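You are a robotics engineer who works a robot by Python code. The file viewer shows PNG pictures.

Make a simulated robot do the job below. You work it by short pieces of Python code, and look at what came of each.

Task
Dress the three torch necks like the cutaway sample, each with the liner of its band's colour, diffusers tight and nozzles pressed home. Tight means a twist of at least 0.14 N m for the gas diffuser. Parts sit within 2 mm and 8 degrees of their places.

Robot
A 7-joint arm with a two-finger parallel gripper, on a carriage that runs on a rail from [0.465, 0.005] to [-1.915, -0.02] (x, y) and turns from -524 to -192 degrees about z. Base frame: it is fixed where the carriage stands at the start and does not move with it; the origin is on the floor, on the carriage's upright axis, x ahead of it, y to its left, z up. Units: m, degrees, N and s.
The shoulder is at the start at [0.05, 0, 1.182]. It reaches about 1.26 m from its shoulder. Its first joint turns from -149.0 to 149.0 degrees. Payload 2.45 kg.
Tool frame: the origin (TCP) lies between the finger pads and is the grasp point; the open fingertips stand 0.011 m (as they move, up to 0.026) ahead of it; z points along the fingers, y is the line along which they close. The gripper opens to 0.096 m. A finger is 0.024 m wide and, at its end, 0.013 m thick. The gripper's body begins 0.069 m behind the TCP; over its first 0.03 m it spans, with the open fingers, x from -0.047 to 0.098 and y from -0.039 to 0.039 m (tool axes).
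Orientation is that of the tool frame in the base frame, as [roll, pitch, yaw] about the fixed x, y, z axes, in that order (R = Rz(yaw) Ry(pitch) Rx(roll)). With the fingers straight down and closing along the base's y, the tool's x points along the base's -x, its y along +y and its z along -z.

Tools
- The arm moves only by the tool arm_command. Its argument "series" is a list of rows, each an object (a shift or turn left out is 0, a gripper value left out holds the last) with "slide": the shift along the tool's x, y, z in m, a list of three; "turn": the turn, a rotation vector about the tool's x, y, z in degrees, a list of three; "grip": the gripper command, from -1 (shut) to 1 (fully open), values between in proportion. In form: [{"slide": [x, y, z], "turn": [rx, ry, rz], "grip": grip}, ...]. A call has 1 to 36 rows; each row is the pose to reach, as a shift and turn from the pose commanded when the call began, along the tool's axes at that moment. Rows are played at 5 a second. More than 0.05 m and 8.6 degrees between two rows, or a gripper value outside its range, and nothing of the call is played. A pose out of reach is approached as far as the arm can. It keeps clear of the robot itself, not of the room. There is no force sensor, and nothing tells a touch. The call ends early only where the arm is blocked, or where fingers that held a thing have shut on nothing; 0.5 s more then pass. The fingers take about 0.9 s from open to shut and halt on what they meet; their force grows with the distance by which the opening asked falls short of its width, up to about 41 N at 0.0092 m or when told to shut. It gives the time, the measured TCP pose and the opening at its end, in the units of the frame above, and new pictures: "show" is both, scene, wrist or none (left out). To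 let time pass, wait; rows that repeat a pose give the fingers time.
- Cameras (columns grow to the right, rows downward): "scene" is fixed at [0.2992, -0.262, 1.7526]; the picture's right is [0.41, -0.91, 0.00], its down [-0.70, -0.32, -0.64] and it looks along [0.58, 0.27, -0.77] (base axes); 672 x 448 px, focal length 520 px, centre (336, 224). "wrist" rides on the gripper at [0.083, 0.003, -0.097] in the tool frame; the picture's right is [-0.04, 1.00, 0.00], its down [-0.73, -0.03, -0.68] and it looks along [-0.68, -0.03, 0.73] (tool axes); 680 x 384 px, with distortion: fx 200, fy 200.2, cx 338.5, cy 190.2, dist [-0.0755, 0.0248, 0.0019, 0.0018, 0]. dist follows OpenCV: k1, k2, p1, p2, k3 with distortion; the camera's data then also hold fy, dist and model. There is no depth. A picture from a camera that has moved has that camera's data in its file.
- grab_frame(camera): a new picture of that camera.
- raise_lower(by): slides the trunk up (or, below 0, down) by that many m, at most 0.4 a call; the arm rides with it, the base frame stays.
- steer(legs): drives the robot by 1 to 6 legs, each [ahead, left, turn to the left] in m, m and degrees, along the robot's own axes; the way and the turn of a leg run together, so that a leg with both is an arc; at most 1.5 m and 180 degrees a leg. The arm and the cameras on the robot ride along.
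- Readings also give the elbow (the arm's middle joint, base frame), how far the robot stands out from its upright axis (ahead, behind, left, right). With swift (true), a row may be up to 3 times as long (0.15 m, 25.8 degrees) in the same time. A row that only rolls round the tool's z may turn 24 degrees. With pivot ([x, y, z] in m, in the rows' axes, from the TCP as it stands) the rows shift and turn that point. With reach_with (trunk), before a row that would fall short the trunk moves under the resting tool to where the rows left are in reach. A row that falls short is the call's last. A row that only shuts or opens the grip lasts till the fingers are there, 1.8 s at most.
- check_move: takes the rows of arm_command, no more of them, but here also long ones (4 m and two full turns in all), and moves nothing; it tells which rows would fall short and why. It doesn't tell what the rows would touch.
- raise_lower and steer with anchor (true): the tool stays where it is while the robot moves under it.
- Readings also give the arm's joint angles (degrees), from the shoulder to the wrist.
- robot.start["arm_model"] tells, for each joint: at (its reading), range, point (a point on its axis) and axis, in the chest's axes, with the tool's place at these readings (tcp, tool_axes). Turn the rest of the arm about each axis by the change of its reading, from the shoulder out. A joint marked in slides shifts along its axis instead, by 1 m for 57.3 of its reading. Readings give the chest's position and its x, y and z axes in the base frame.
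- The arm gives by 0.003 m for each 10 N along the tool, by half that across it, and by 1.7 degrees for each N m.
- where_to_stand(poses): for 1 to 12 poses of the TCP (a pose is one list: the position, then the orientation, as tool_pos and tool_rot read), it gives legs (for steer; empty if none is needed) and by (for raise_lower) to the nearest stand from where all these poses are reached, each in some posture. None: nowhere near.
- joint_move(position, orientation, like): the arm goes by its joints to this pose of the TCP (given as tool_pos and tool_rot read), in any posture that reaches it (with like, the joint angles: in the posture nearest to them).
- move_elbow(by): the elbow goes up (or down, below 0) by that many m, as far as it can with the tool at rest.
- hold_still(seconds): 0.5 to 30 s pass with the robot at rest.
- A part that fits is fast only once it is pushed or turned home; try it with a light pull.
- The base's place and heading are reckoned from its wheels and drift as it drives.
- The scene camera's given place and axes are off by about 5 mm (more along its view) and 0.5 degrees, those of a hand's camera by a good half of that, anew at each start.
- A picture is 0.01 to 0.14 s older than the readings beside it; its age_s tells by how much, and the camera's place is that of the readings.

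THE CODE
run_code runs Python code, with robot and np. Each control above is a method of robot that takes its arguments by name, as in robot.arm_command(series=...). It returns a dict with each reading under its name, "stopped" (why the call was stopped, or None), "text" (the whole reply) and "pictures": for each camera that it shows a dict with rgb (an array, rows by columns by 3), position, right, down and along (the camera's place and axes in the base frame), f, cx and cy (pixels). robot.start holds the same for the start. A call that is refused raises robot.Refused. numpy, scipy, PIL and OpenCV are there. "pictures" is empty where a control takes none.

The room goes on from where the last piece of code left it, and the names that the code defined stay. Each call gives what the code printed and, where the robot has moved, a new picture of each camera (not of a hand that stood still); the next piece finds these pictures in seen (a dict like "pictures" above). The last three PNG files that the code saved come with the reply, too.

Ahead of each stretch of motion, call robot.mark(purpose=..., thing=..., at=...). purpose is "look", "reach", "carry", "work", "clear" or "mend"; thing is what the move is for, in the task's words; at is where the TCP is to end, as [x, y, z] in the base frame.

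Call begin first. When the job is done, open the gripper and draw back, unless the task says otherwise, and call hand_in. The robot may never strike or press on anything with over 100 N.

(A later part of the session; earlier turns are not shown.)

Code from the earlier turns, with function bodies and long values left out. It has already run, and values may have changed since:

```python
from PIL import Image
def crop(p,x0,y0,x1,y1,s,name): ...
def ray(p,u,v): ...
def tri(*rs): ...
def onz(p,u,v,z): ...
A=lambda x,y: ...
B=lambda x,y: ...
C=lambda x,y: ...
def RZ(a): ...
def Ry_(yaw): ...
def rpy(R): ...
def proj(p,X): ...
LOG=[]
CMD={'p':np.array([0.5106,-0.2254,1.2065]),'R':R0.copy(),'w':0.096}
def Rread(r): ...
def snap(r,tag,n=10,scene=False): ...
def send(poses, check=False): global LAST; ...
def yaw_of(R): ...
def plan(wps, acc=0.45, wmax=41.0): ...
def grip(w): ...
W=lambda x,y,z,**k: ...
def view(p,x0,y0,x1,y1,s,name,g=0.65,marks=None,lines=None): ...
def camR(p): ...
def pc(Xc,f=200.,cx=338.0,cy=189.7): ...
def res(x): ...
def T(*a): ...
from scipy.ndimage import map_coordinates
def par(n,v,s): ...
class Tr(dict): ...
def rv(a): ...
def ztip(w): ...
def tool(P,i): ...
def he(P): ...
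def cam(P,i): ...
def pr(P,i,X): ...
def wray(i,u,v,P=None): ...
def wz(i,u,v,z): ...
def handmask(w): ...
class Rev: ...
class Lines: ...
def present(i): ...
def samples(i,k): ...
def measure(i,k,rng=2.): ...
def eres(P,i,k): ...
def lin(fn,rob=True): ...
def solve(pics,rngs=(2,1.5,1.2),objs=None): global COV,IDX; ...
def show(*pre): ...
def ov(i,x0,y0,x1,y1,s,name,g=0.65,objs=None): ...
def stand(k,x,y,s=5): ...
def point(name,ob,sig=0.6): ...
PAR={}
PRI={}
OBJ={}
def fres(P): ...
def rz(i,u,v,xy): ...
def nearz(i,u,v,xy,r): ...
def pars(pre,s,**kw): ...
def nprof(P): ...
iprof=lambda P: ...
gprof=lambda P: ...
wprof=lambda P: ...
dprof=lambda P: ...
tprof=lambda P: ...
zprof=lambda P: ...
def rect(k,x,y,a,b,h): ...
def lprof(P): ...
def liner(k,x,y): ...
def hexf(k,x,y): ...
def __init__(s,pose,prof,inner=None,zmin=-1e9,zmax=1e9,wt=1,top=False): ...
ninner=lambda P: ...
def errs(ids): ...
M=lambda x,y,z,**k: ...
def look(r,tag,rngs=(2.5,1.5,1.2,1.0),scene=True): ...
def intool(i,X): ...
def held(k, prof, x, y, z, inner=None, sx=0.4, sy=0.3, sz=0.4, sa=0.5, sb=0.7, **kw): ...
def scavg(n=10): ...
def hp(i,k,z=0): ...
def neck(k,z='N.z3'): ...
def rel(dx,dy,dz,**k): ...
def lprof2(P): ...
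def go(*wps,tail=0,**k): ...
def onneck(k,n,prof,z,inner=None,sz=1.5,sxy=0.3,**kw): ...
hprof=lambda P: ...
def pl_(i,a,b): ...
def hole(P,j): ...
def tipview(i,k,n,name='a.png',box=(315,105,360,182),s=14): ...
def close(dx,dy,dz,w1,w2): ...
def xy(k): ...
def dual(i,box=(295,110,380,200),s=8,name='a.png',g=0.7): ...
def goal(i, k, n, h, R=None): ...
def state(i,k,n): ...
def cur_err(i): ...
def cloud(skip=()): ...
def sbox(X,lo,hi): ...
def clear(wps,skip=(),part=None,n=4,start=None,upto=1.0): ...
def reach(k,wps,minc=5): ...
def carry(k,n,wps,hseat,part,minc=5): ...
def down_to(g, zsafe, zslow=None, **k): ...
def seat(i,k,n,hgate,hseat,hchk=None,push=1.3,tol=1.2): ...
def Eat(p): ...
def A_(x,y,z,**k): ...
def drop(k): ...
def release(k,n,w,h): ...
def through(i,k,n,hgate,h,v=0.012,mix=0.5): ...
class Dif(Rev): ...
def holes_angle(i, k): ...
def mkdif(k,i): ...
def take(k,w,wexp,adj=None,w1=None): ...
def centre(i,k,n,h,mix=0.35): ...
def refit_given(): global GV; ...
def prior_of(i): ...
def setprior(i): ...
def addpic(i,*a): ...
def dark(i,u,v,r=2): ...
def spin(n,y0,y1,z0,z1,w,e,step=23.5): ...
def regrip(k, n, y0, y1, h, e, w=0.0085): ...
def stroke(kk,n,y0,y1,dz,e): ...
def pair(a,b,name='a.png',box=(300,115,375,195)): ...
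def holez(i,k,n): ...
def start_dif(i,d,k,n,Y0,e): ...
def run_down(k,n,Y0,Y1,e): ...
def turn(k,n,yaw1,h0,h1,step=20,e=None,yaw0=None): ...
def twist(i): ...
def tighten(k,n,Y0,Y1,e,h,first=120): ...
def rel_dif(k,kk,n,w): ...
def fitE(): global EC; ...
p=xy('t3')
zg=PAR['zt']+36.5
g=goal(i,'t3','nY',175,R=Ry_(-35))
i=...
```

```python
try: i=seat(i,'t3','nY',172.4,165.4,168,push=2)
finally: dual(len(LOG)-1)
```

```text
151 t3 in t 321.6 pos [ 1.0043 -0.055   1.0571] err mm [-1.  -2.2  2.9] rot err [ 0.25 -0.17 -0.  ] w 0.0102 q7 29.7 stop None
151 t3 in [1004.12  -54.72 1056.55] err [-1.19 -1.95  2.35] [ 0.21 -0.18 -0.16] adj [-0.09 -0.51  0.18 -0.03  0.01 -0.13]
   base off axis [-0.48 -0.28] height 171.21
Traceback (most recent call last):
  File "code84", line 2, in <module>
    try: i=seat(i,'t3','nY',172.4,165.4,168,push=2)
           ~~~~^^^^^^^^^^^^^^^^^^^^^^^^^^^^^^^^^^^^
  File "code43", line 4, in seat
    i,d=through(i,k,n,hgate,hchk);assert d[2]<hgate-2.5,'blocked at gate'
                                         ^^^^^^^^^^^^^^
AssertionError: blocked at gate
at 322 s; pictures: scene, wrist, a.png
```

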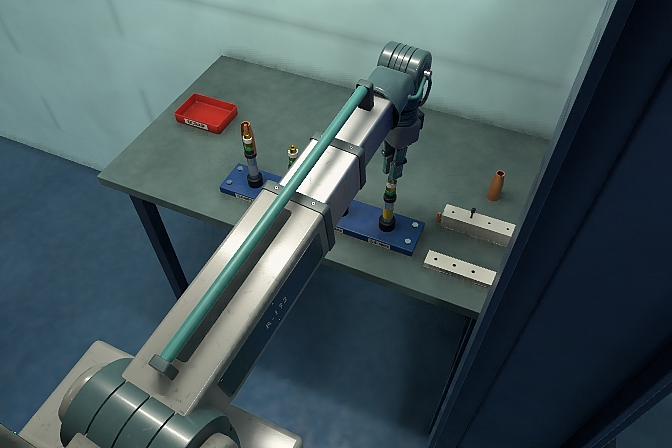

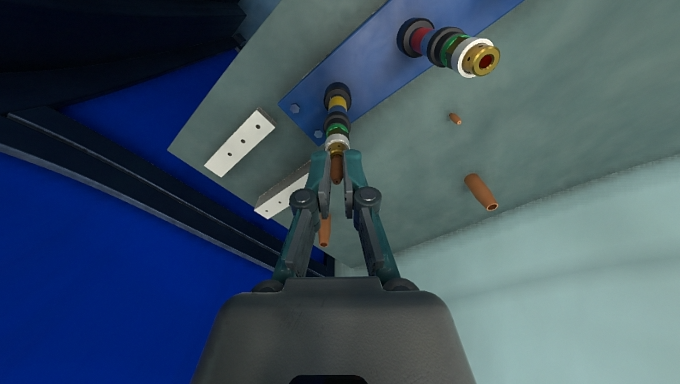

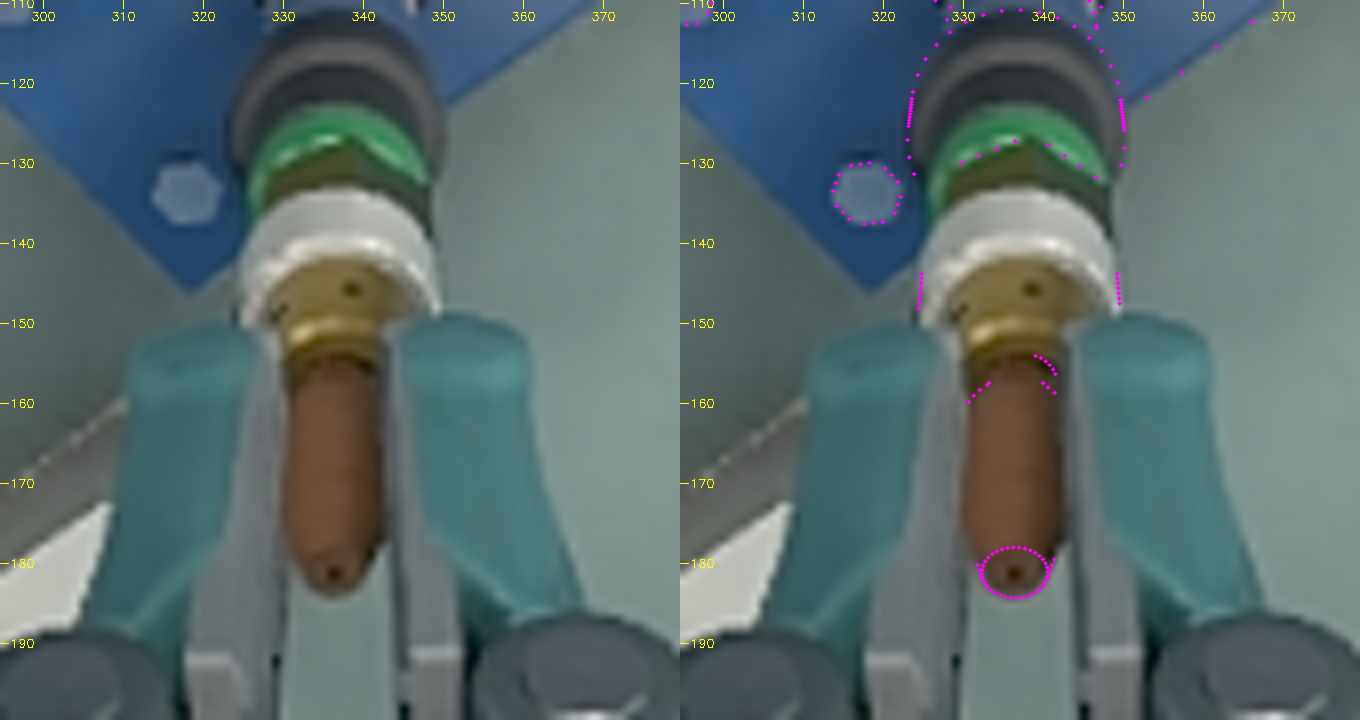

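```python
r=turn('t3','nY',-53,170.3,167.5,step=5,e=np.array([-1.1,-2.1,-0.8]),yaw0=-35);i=look(r,'t3 on');d=state(i,'t3','nY')
if d[2]<169.5:
    r=go(rel(0,0,-4.5,v=0.03));i=look(r,'t3 seat');d=state(i,'t3','nY')
dual(i)
```

```text
152 t3 on t 323.1 pos [ 1.006  -0.0542  1.0526] err mm [ 0.1 -2.1 -1. ] rot err [-0.22 -0.04 -0.1 ] w 0.0102 q7 47.9 stop None
152 t3 on [1005.01  -53.49 1052.51] err [-0.9  -1.43 -1.12] [-0.17  0.07 -0.15] adj [-0.46 -0.81 -0.12  0.04  0.05 -0.05]
   base off axis [0.16 0.57] height 167.18
153 t3 seat t 323.7 pos [ 1.0048 -0.0544  1.0497] err mm [-1.1 -2.3  0.6] rot err [-0.16 -0.12 -0.2 ] w 0.0102 q7 48.0 stop None
153 t3 seat [1004.81  -53.48 1050.25] err [-1.11 -1.42  1.12] [-0.2  -0.08 -0.25] adj [ 0.16 -1.08  0.66 -0.05  0.02 -0.09]
   base off axis [0.06 0.56] height 164.92
at 324 s; pictures: scene, wrist, a.png
```

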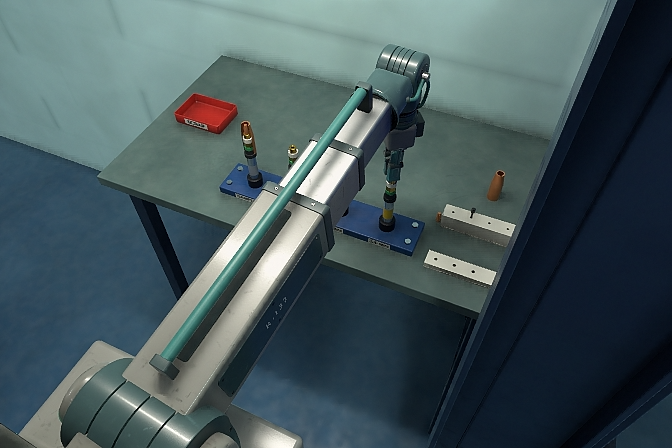

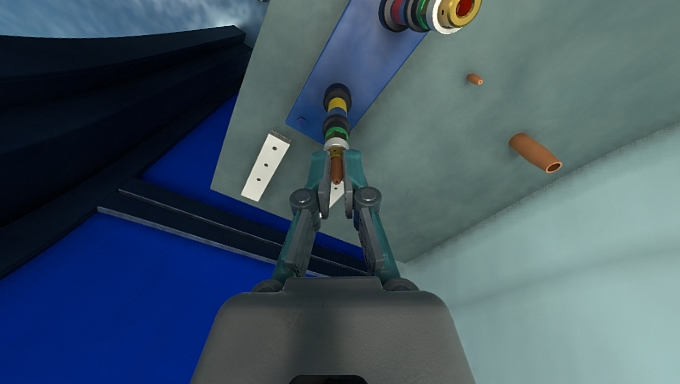

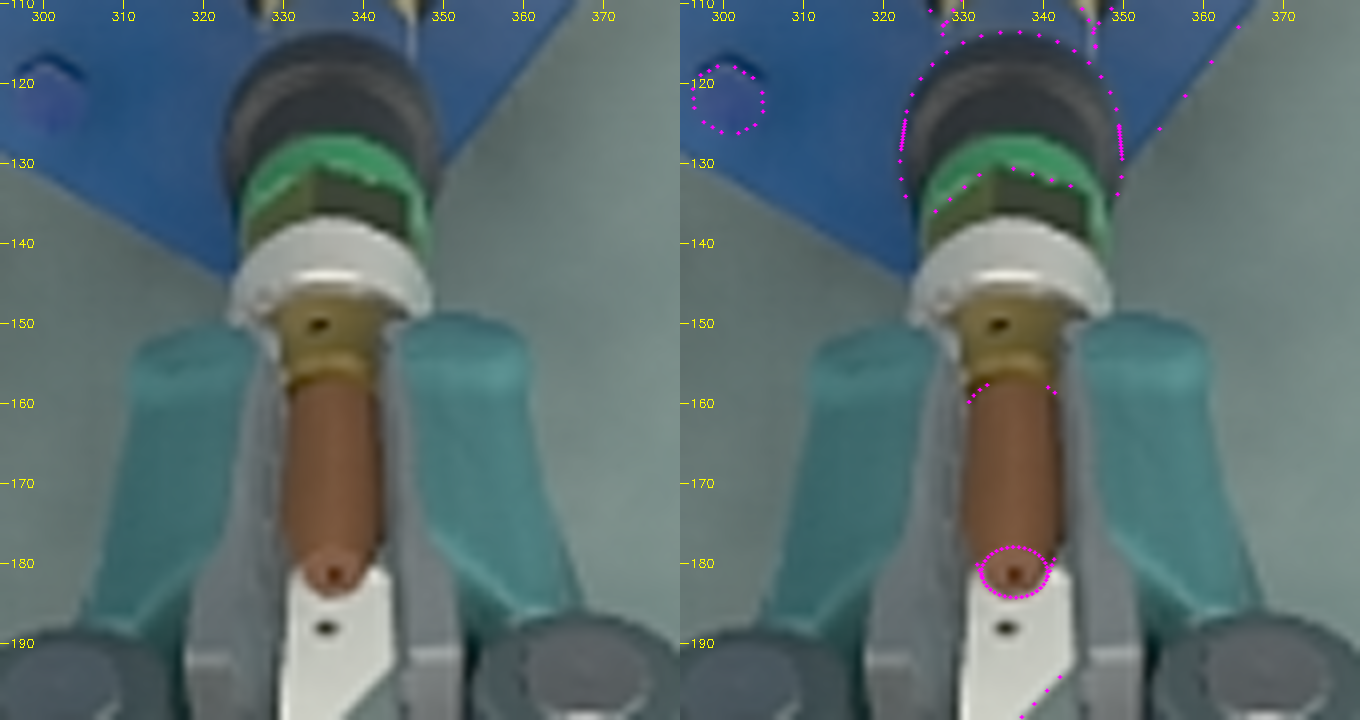

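```python
i=release('t3','nY',0.024,165);dual(i,name='b.png')
p=xy('t2')+[0,7.2];zg=PAR['zt']+36.5
i,X=reach('t2',[rel(0,0,38,r=0.012),A_(1045,-100,1084,yaw=-70,r=0.03),A_(p[0],p[1],1020,yaw=-89.4,w=0.022,r=0.04),A_(p[0],p[1],zg+60,w=0.021,r=0.008),A_(p[0],p[1],zg+35,v=0.07)])
print(tool(PAR,i)[0]-np.r_[p,zg]);dual(i);clear([A_(p[0],p[1],zg,v=0.04)],skip=['t2'],n=6)
```

```text
154 rel t3 t 324.4 pos [ 1.0046 -0.0533  1.0469] err mm [-1.3 -1.2 -2.2] rot err [ 0.36  0.02 -0.2 ] w 0.0234 q7 47.9 stop None
st3.x=0.16(0.16)  st3.y=0.29(0.24)  st3.z=165.66(0.39)
rows 11 clearance [(('finger', 'sd3'), (3.9, [1006.0, -53.0, 1052.0])), (('finger', 'blk'), (5.1, [1081.0, -143.0, 921.0])), (('finger', 'st3'), (6.0, [1006.0, -53.0, 1061.0])), (('finger', 'sw3'), (13.8, [1006.0, -53.0, 1052.0]))]
Traceback (most recent call last):
  File "code86", line 4, in <module>
    i,X=reach('t2',[rel(0,0,38,r=0.012),A_(1045,-100,1084,yaw=-70,r=0.03),A_(p[0],p[1],1020,yaw=-89.4,w=0.022,r=0.04),A_(p[0],p[1],zg+60,w=0.021,r=0.008),A_(p[0],p[1],zg+35,v=0.07)])
        ~~~~~^^^^^^^^^^^^^^^^^^^^^^^^^^^^^^^^^^^^^^^^^^^^^^^^^^^^^^^^^^^^^^^^^^^^^^^^^^^^^^^^^^^^^^^^^^^^^^^^^^^^^^^^^^^^^^^^^^^^^^^^^^^^^^^^^^^^^^^^^^^^^^^^^^^^^^^^^^^^^^^^^^^^^^^^^
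  File "code42", line 3, in reach
    c=clear(wps,skip=[k]);assert c>=minc,c
                                 ^^^^^^^
AssertionError: 3.9
at 324 s; pictures: scene, wrist, b.png
```

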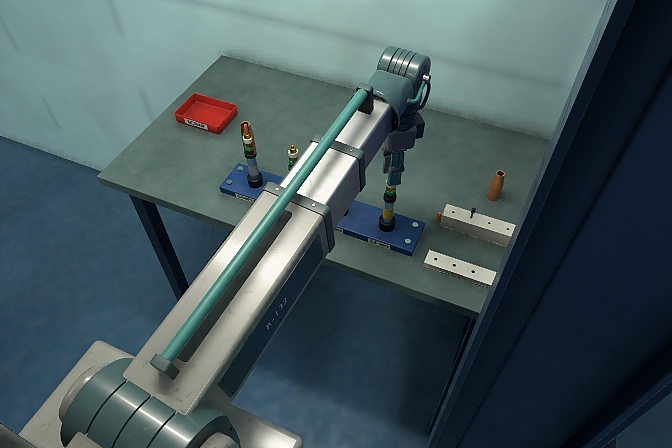

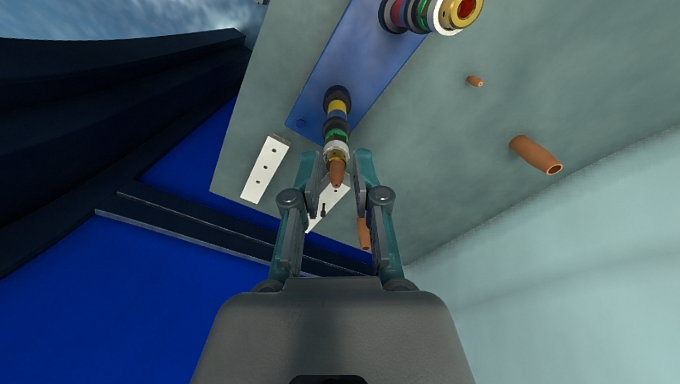

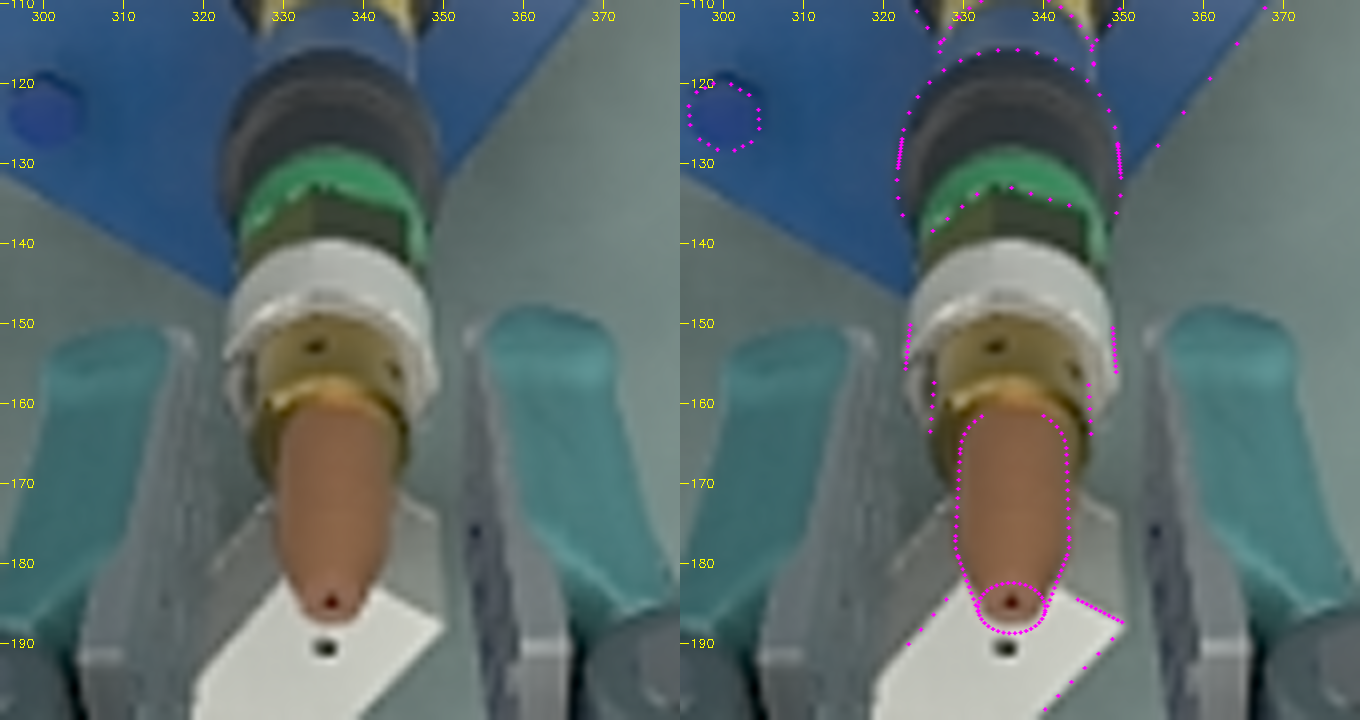

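```python
i,X=reach('t2',[rel(0,0,42,r=0.012),A_(1045,-100,1086,yaw=-70,r=0.03),A_(p[0],p[1],1020,yaw=-89.4,w=0.022,r=0.04),A_(p[0],p[1],zg+60,w=0.021,r=0.008),A_(p[0],p[1],zg+35,v=0.07)],minc=3)
print(tool(PAR,i)[0]-np.r_[p,zg]);dual(i);clear([A_(p[0],p[1],zg,v=0.04)],skip=['t2'],n=6)
```

```text
rows 11 clearance [(('finger', 'sd3'), (4.0, [1006.0, -53.0, 1052.0])), (('finger', 'blk'), (5.1, [1081.0, -143.0, 921.0])), (('finger', 'st3'), (6.0, [1006.0, -53.0, 1062.0])), (('finger', 'sw3'), (13.9, [1006.0, -53.0, 1052.0]))]
155 at t2 t 327.2 pos [ 1.0801 -0.1435  0.9207] err mm [-1.1 -1.  -0.9] rot err [-0.1 -0.2  0. ] w 0.0205 q7 77.6 stop None
155 at t2 [1080.12 -143.67  920.1 ] err [-1.09 -1.18 -1.48] [-0.15 -0.09 -0.09] adj [-0.39 -1.52  0.31  0.02  0.02 -0.06]
   part in tool [-7.07 -0.1  70.81]
[-0.1011  0.0562 34.2944]
rows 5 clearance [(('finger', 'blk'), (3.5, [1081.0, -143.0, 899.0])), (('knuckle', 'blk'), (6.5, [1081.0, -143.0, 885.0])), (('finger', 'pl'), (11.3, [1081.0, -143.0, 895.0])), (('body', 'sw3'), (15.9, [1081.0, -143.0, 891.0])), (('body', 'si3'), (16.5, [1081.0, -143.0, 885.0])), (('body', 'sg3'), (16.5, [1081.0, -143.0, 885.0]))]
at 327 s; pictures: scene, wrist, a.png
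```

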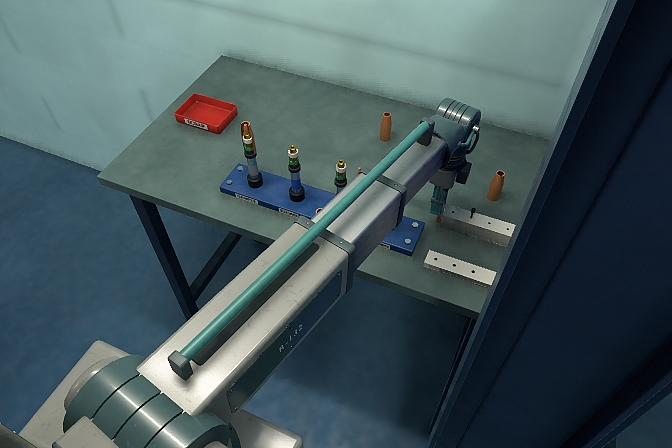

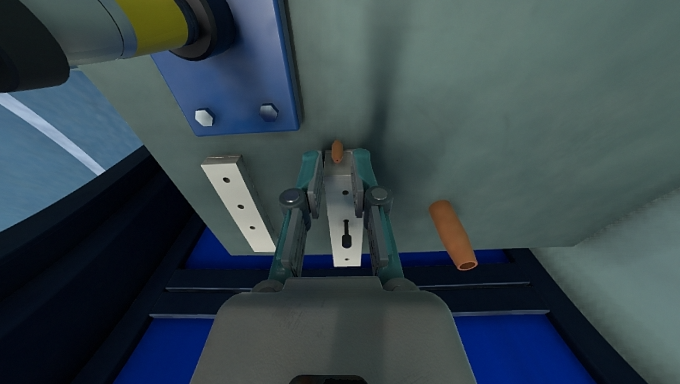

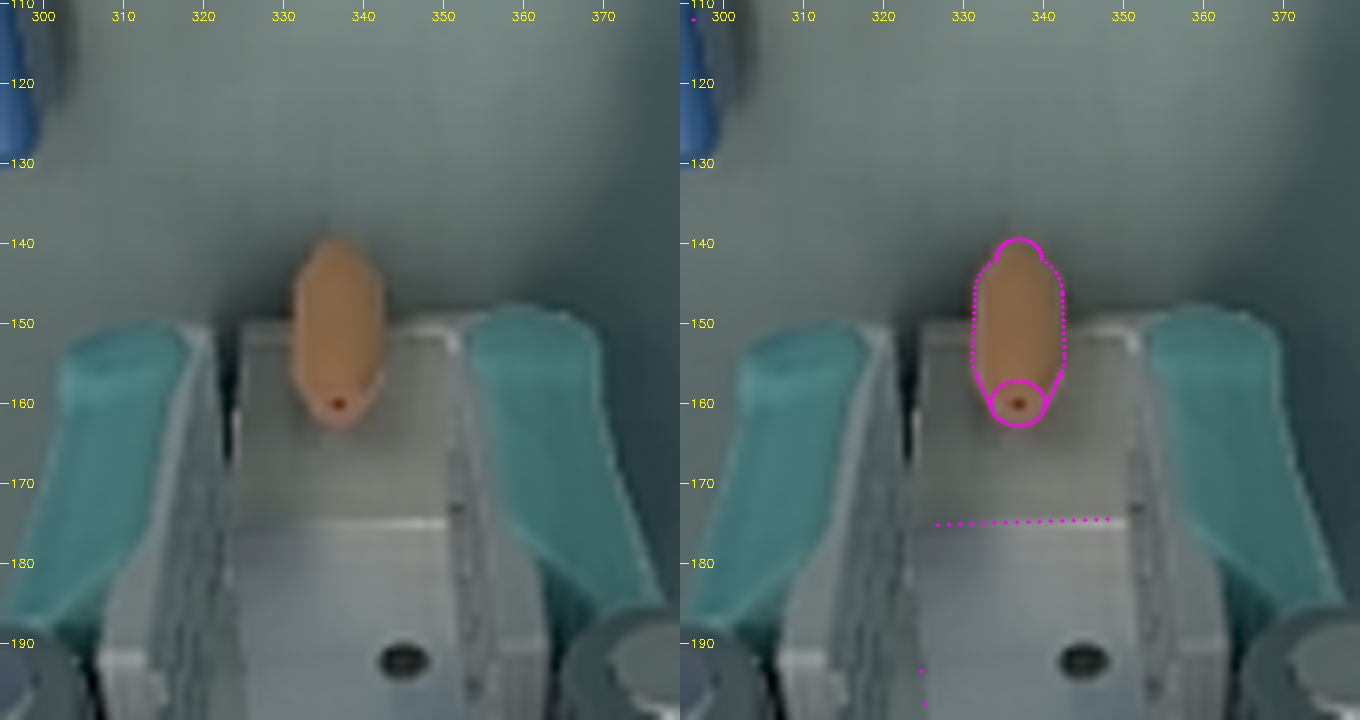

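```python
i,X=reach('t2',[rel(0,0,-34,v=0.05)],minc=2)
assert abs(X[1])<1.5 and -8.5<X[0]<-5 and 34.5<X[2]<39
i=take('t2',0.003,10);PRI['ht2.b']=(0,2);dual(i,name='b.png')
def fit_tip(i,d,k,n,y0):
    if np.hypot(*d[:2])>1.5: i,d=centre(i,k,n,173.5,mix=0.5)
    E0=Eat(goal(i,k,n,170));e=0.5*cur_err(i)+0.5*E0;e[2]=E0[2];e[1]-=0.1
    c=np.array([PAR['h'+k+'.'+q] for q in 'xyz'])
    r=send([((np.r_[xy(n),PAR['zt']+h]-Ry_(y0-dy)@c-e)/1e3,Ry_(y0-dy),CMD['w']) for dy,h in((0,173),(1,171.6),(4,170.4),(8,169.4),(12,168.4),(15,167.5))])
    i=look(r,k+' on');d=state(i,k,n)
    if d[2]<169.5:
        r=go(rel(0,0,-4.3,v=0.03));i=look(r,k+' seat');d=state(i,k,n)
    return i,d
g=goal(i,'t2','nR',174.5,R=Ry_(-55))
i,d=carry('t2','nR',[rel(0,0,45,v=0.07,r=0.003),rel(0,0,165,r=0.05),A_(1062,-30,1088,yaw=-68,r=0.04),A_(g[0],g[1],g[2]+25,yaw=-55,r=0.016),A_(*g,v=0.035)],165,(12,37,5),minc=2)
try: i,d=fit_tip(i,d,'t2','nR',-55)
finally: dual(len(LOG)-1)
```

```text
rows 4 clearance [(('finger', 'blk'), (3.6, [1081.0, -143.0, 917.0])), (('knuckle', 'blk'), (7.6, [1081.0, -143.0, 887.0])), (('finger', 'pl'), (11.2, [1081.0, -143.0, 894.0])), (('body', 'sw3'), (15.9, [1081.0, -143.0, 887.0]))]
156 at t2 t 328.5 pos [ 1.0822 -0.1426  0.8861] err mm [ 1.  -0.1 -1.5] rot err [-0.1 -0.1  0. ] w 0.0205 q7 77.7 stop None
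156 at t2 [1081.23 -143.17  886.18] err [ 0.02 -0.68 -1.39] [-0.14 -0.06 -0.1 ] adj [-1.21 -2.17  0.38 -0.02 -0.   -0.11]
   part in tool [-7.64 -1.11 36.91]
157 grip t2 t 329.3 pos [ 1.0822 -0.1426  0.886 ] err mm [ 1.  -0.1 -1.6] rot err [-0.1 -0.2  0. ] w 0.0101 q7 77.6 stop None
157 grip t2 [1081.17 -143.21  885.97] err [-0.04 -0.73 -1.61] [-0.16 -0.06 -0.09] adj [-1.31 -2.21  0.27 -0.04  0.05 -0.11]
ht2.x=-7.72(0.33)  ht2.y=0.14(0.19)  ht2.z=36.69(0.14)  ht2.a=0.37(0.38)  ht2.b=0.04(0.61)
before [-7.5871 -1.0583 36.7055] width 0.0101
rows 15 clearance [(('finger', 'blk'), (3.6, [1081.0, -143.0, 916.0])), (('part', 'blk'), (3.6, [1081.0, -143.0, 890.0])), (('knuckle', 'blk'), (11.5, [1081.0, -143.0, 890.0])), (('finger', 'pl'), (14.6, [1081.0, -143.0, 894.0]))]
158 t2 gate t 332.9 pos [0.9992 0.0619 1.0609] err mm [-1.1 -1.6 -0.4] rot err [ 0.11 -0.16 -0.2 ] w 0.0101 q7 60.5 stop None
158 t2 gate [ 998.39   62.05 1060.62] err [-1.88 -1.41 -0.71] [ 0.19 -0.04 -0.15] adj [-0.06 -0.58  0.13  0.05  0.09 -0.02]
ht2.x=-7.68(0.21)  ht2.y=0.08(0.12)  ht2.z=36.68(0.14)  ht2.a=0.48(0.27)  ht2.b=0.14(0.47)
   base off axis [-1.23  0.53] height 174.62
159 t2 on t 334.6 pos [1.0023 0.0625 1.0517] err mm [-0.4 -1.8 -2.6] rot err [ 0.  -0.   0.2] w 0.0101 q7 75.2 stop None
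159 t2 on [1001.45   62.7  1052.4 ] err [-1.24 -1.58 -1.91] [ 0.03 -0.01  0.15] adj [-0.62 -1.61  0.38  0.02  0.04 -0.05]
   base off axis [0.05 0.17] height 166.42
160 t2 seat t 335.3 pos [1.001  0.0627 1.0514] err mm [-1.7 -1.6  1.4] rot err [ 0.13 -0.06  0.2 ] w 0.0101 q7 75.2 stop None
160 t2 seat [1001.45   62.41 1051.12] err [-1.24 -1.87  1.11] [ 0.12 -0.02  0.19] adj [ 0.41 -1.3  -0.02  0.01 -0.   -0.07]
   base off axis [ 0.05 -0.05] height 165.13
at 335 s; pictures: scene, wrist, b.png, a.png
```

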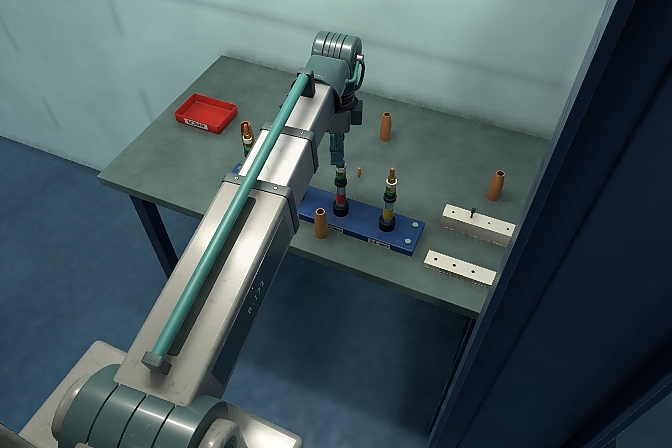

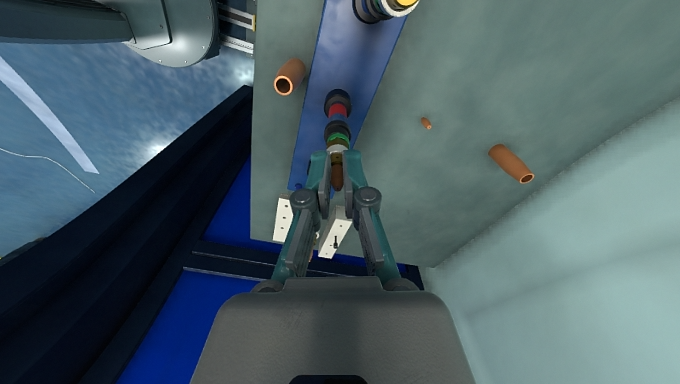

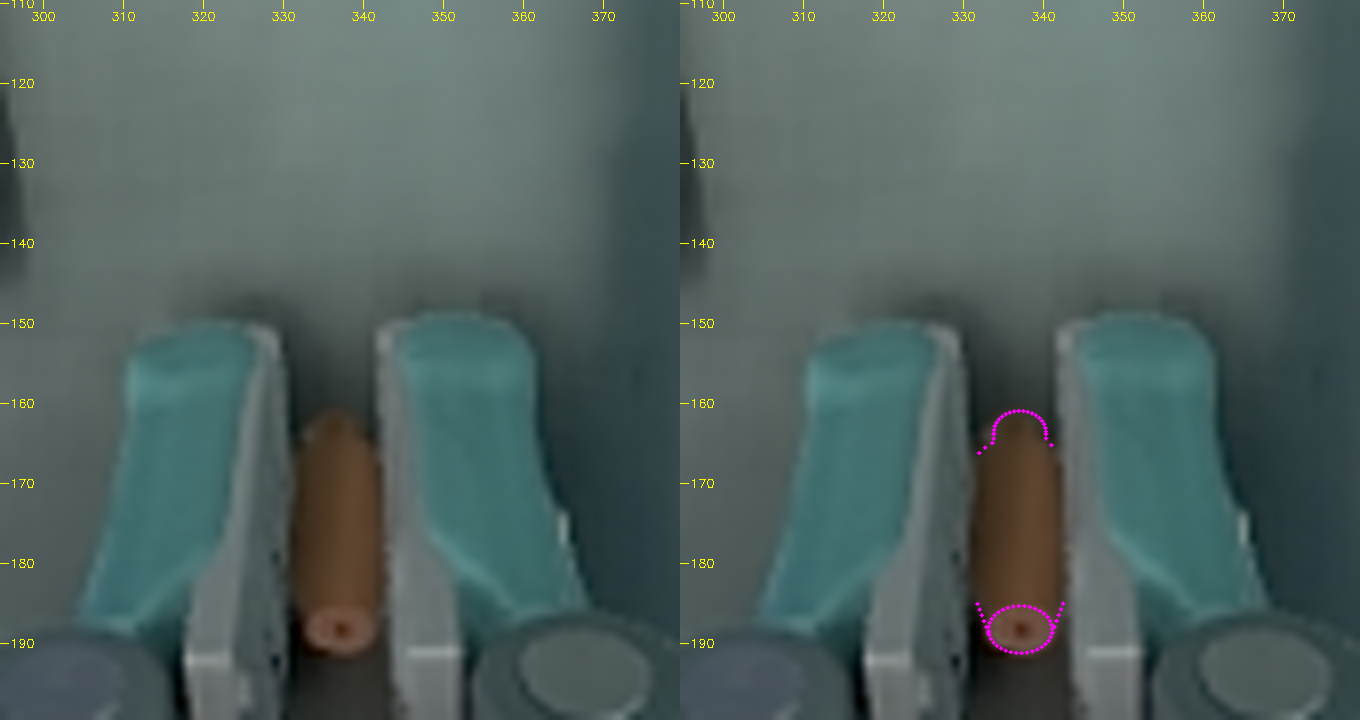

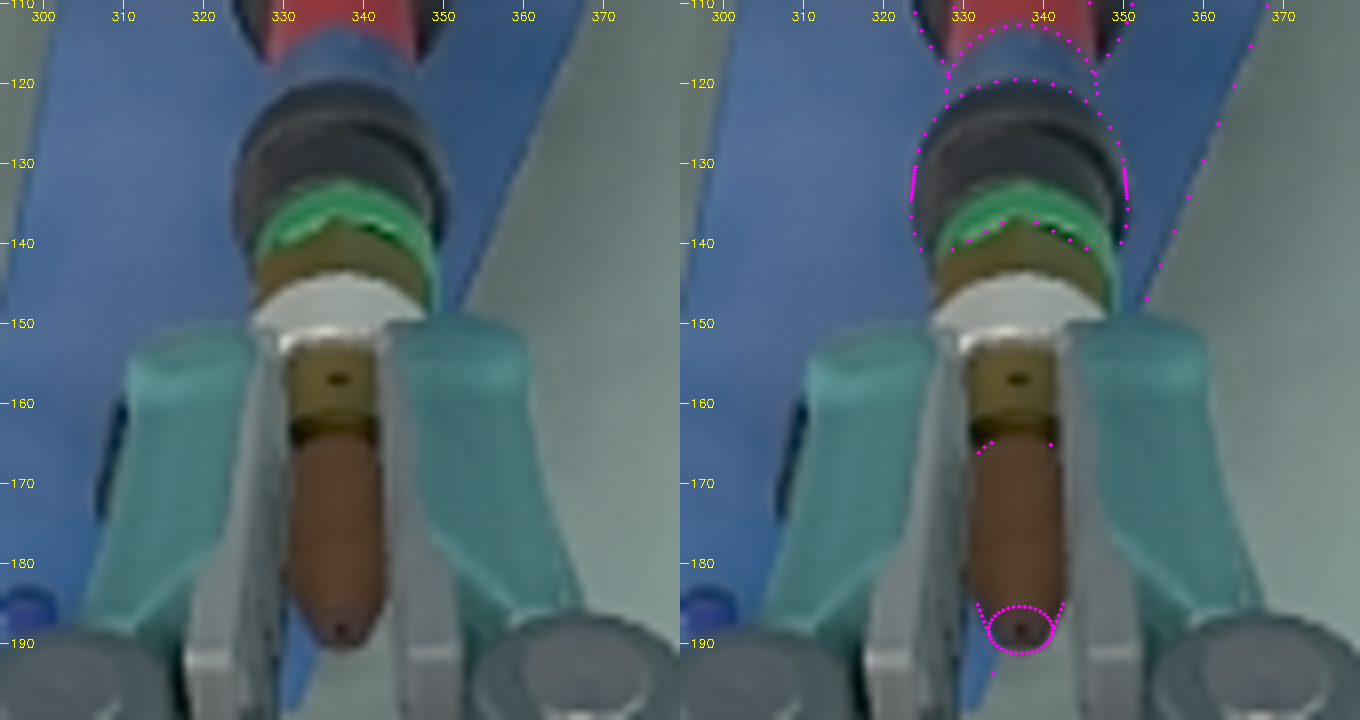

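```python
i=release('t2','nR',0.027,165.1);fitE()
p=xy('t1');zg=PAR['zt']+37
i,X=reach('t1',[rel(0,0,42,r=0.012),A_(1075,64,1088,r=0.03),A_(p[0],p[1],1040,yaw=-65,w=0.025,r=0.05),A_(p[0],p[1],zg+40,w=0.023,r=0.008),A_(p[0],p[1],zg,v=0.06)],minc=3)
assert abs(X[0])<3 and 34.5<X[2]<39.5
if abs(X[1])>1.3:
    dd=tool(PAR,i)[1]@[0,X[1],0]*0.6;i=take('t1',0.003,10,adj=tuple(dd),w1=0.019)
else: i=take('t1',0.003,10)
PRI['ht1.b']=(0,2);dual(i,name='b.png')
g=goal(i,'t1','nB',174.5,R=Ry_(-5))
i,d=carry('t1','nB',[rel(0,0,165,r=0.05),A_(1075,112,1088,yaw=-38,r=0.04),A_(g[0],g[1],g[2]+25,yaw=-12,r=0.016),A_(*g,yaw=-5,v=0.035)],165,(6,38,5))
try: i,d=fit_tip(i,d,'t1','nB',-5)
finally: dual(len(LOG)-1)
```

```text
161 rel t2 t 336.1 pos [1.0017 0.0625 1.0494] err mm [-1.  -1.8 -0.6] rot err [ 0.13 -0.06  0.2 ] w 0.0268 q7 75.2 stop None
st2.x=-0.03(0.11)  st2.y=0.02(0.27)  st2.z=164.90(0.43)
[[-0.4125 -1.1956 -0.5422]
 [ 0.3839  0.4653 -0.3937]
 [ 0.2672 -0.0376  0.1725]
 [ 0.248  -0.4483 -0.15  ]] [0.7889 0.6214 0.6299]
E0 [-0.8031 -1.4579 -0.7623]
rows 12 clearance [(('finger', 'sd2'), (6.2, [1002.0, 64.0, 1053.0])), (('finger', 'st2'), (7.4, [1002.0, 64.0, 1062.0])), (('finger', 'sw1'), (14.6, [1002.0, 64.0, 1053.0])), (('finger', 'slR'), (18.9, [1002.0, 64.0, 1053.0]))]
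162 at t1 t 339.2 pos [1.1368 0.0665 0.8859] err mm [-2.7 -1.3 -1.3] rot err [ 0.27 -0.1  -0.1 ] w 0.0236 q7 69.7 stop None
162 at t1 [1137.     66.5   885.53] err [-2.45 -1.31 -1.68] [ 0.3  -0.05 -0.13] adj [-0.12 -1.15 -0.11  0.01  0.   -0.05]
   part in tool [-0.48  1.67 36.24]
163 grip t1 t 340.3 pos [1.1397 0.0676 0.8862] err mm [-0.7 -0.6 -1. ] rot err [ 0.27 -0.1  -0.1 ] w 0.01 q7 69.8 stop None
163 grip t1 [1138.68   67.16  886.25] err [-1.69 -1.08 -0.96] [ 0.27 -0.11 -0.09] adj [-0.25 -1.34  0.01  0.05 -0.06 -0.03]
ht1.x=-0.05(0.30)  ht1.y=0.11(0.17)  ht1.z=36.95(0.12)  ht1.a=-0.01(0.37)  ht1.b=0.09(0.60)
before [-0.3377 -0.1862 36.974 ] width 0.01
rows 14 clearance [(('boom', 'st2'), (29.7, [1140.0, 68.0, 890.0]))]
164 t1 gate t 343.7 pos [1.0026 0.1644 1.0598] err mm [-0.9 -2.4 -1.6] rot err [ 0.09 -0.11  0.  ] w 0.01 q7 19.5 stop None
164 t1 gate [1001.55  164.87 1060.48] err [-1.97 -1.92 -0.96] [ 0.11 -0.01  0.04] adj [-0.96 -0.18  0.57  0.01  0.06 -0.08]
ht1.x=-0.46(0.18)  ht1.y=0.12(0.12)  ht1.z=36.94(0.12)  ht1.a=0.00(0.27)  ht1.b=-0.61(0.43)
   base off axis [-0.95 -0.3 ] height 174.24
165 t1 on t 345.3 pos [1.0044 0.1664 1.0536] err mm [ 0.6 -0.8 -0.8] rot err [ 0.01  0.32 -0.1 ] w 0.01 q7 34.6 stop None
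165 t1 on [1003.26  165.67 1053.27] err [-0.55 -1.54 -1.17] [-0.04  0.23  0.09] adj [-0.29 -0.87  0.05 -0.02 -0.02  0.05]
   base off axis [0.6  0.28] height 167.02
166 t1 seat t 345.8 pos [1.0031 0.1657 1.0516] err mm [-0.7 -1.5  1.5] rot err [ 0.07  0.19 -0.1 ] w 0.01 q7 34.6 stop None
166 t1 seat [1003.21  165.6  1051.24] err [-0.59 -1.61  1.11] [-0.01  0.15 -0.05] adj [ 0.35 -0.83  0.25 -0.08  0.05 -0.03]
   base off axis [0.61 0.23] height 165.0
at 346 s; pictures: scene, wrist, b.png, a.png
```

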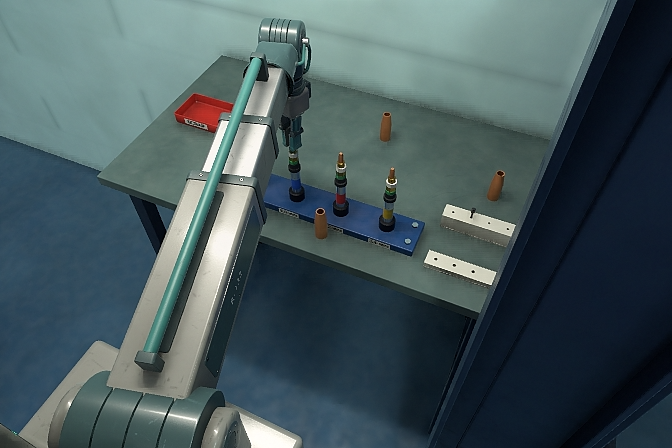

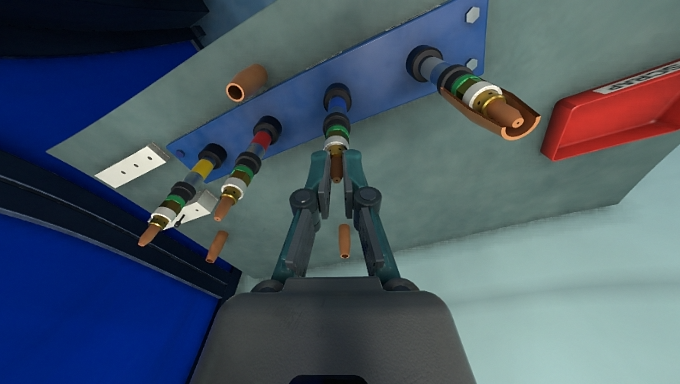

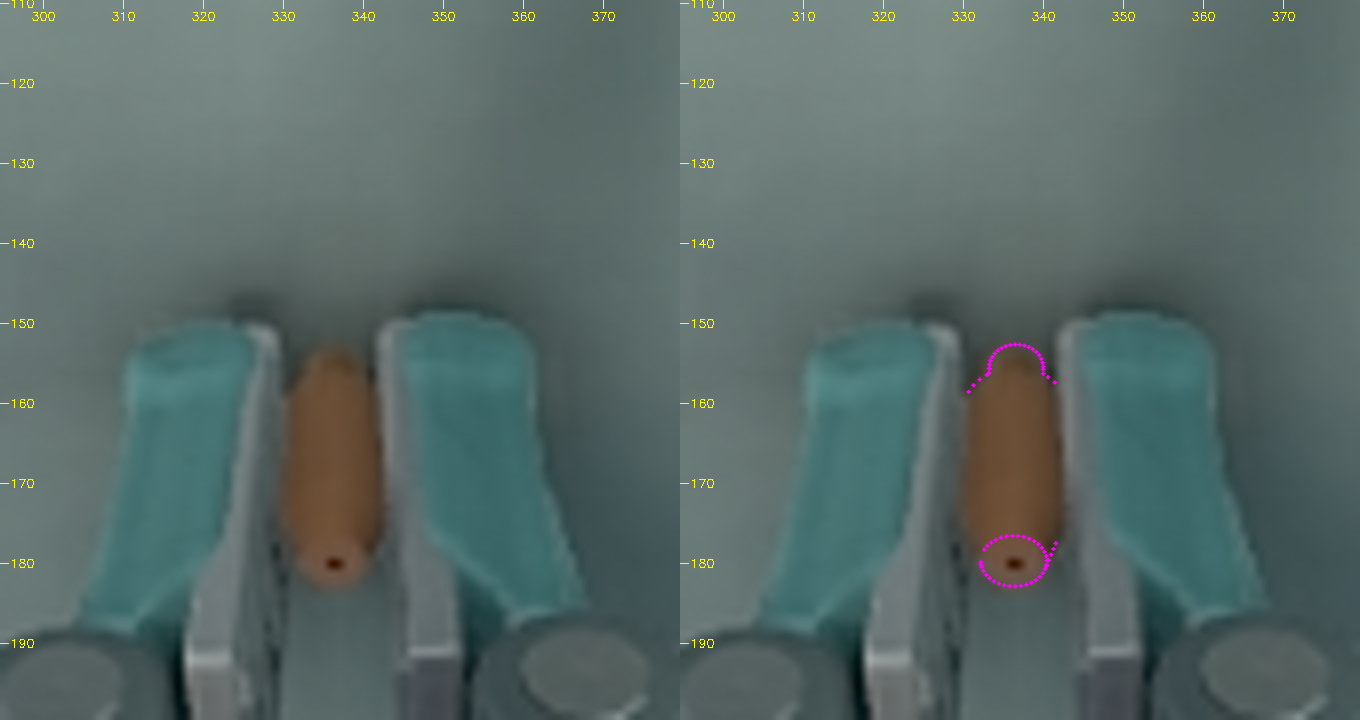

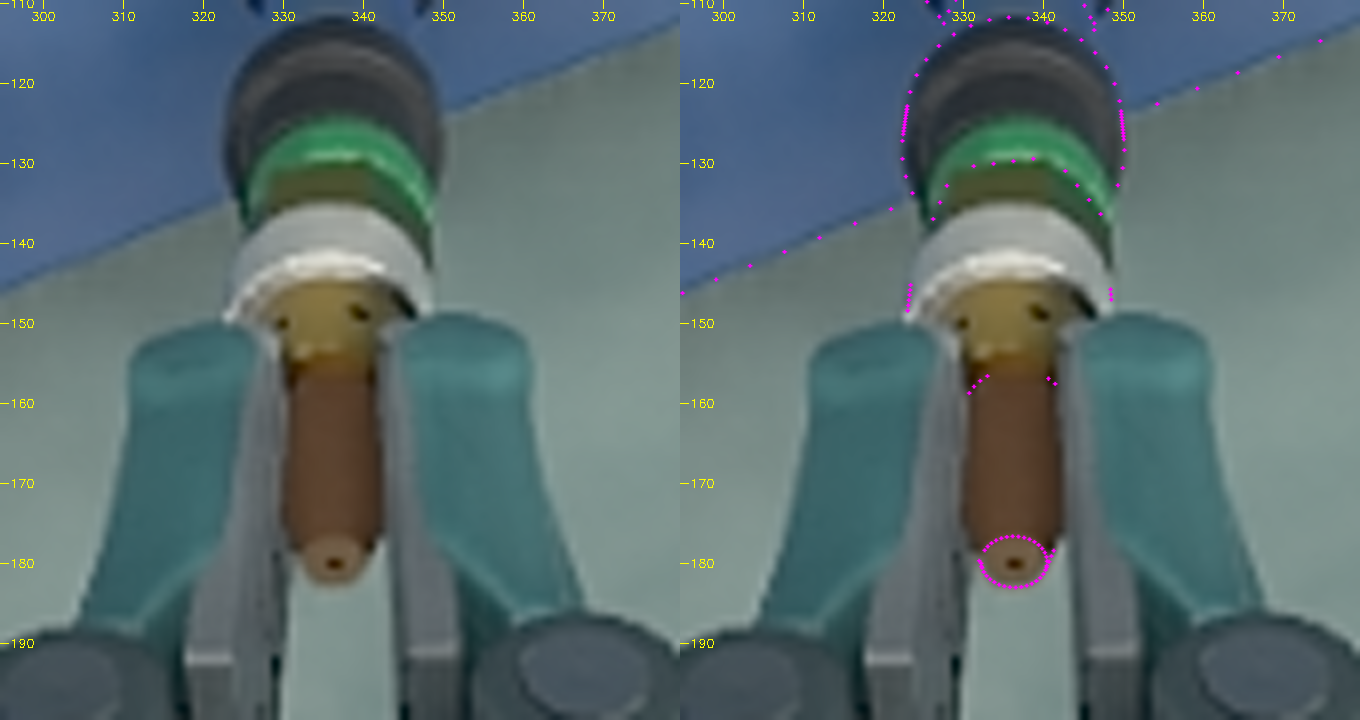

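```python
i=release('t1','nB',0.042,165.0)
show('sl','si','sg','sd','sw','st')
tl=[]
for j in(86,68,156,78):
    p=LOG[j]['scene'];t,R=tool(PAR,j);u,v=proj(p,(t+[0,0,95])/1e3)[0].astype(int);th=np.linspace(0,2*np.pi,40)
    ls=[proj(p,(t+np.c_[47*np.cos(th),47*np.sin(th),0*th+z]@R.T)/1e3) for z in(-99,-145)]+[proj(p,(t+np.array([[-47,-39,-69],[-47,39,-69],[98,39,-69],[98,-39,-69],[-47,-39,-69]])@R.T)/1e3),proj(p,(t+np.array([[0,0,27],[0,0,-216]])@R.T)/1e3)]
    tl.append(np.vstack([view(p,u-35,v-50,u+35,v+50,5,None,g=0.55),view(p,u-35,v-50,u+35,v+50,5,None,g=0.55,lines=ls)]))
Image.fromarray(np.hstack(tl)).save('a.png')
view(LOG[i],120,30,560,270,3,'b.png');print(proj(LOG[86]['scene'],neck('nR')/1e3+[0,0,0.01]))
```

```text
167 rel t1 t 346.6 pos [1.0028 0.1663 1.049 ] err mm [-1.  -0.9 -1.1] rot err [ 0.07  0.19 -0.  ] w 0.0416 q7 34.7 stop None
st1.x=0.11(0.26)  st1.y=0.36(0.13)  st1.z=165.47(0.37)
slY.x=-0.09(0.02)  slY.y=0.25(0.02)  slY.z=158.65(0.05)  slR.x=0.32(0.01)  slR.y=-0.30(0.01)  slR.z=158.82(0.04)  slB.x=-0.08(0.02)  slB.y=-0.12(0.02)  slB.z=158.85(0.04)
si2.x=-0.59(0.01)  si2.y=-0.14(0.01)  si2.z=110.19(0.03)  si1.x=-0.26(0.01)  si1.y=0.29(0.01)  si1.z=110.25(0.03)  si3.x=-0.41(0.01)  si3.y=-0.48(0.01)  si3.z=110.21(0.04)
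sg2.x=0.22(0.02)  sg2.y=0.22(0.03)  sg2.z=131.43(0.08)  sg1.x=0.28(0.02)  sg1.y=-0.00(0.02)  sg1.z=131.49(0.05)  sg3.x=-0.01(0.02)  sg3.y=-0.51(0.03)  sg3.z=131.44(0.07)
sd3.x=-0.08(0.02)  sd3.y=0.17(0.02)  sd3.z=139.49(0.04)  sd3.ang=15.99(0.46)  sd2.x=0.01(0.02)  sd2.y=0.10(0.02)  sd2.z=139.39(0.04)  sd2.ang=48.27(0.47)  sd1.x=0.05(0.04)  sd1.y=0.08(0.04)  sd1.z=139.20(0.07)  sd1.ang=15.55(0.76)
sw2.x=-0.01(0.04)  sw2.y=-0.33(0.03)  sw2.z=151.02(0.07)  sw1.x=0.16(0.04)  sw1.y=-0.25(0.04)  sw1.z=151.09(0.09)  sw3.x=0.15(0.07)  sw3.y=-0.41(0.08)  sw3.z=150.58(0.59)
st3.x=0.16(0.08)  st3.y=0.16(0.17)  st3.z=165.01(0.13)  st2.x=-0.14(0.10)  st2.y=0.01(0.18)  st2.z=164.86(0.17)  st1.x=0.11(0.26)  st1.y=0.36(0.13)  st1.z=165.47(0.37)
[[337.5057 167.8772]]
at 347 s; pictures: scene, wrist, a.png, b.png
```

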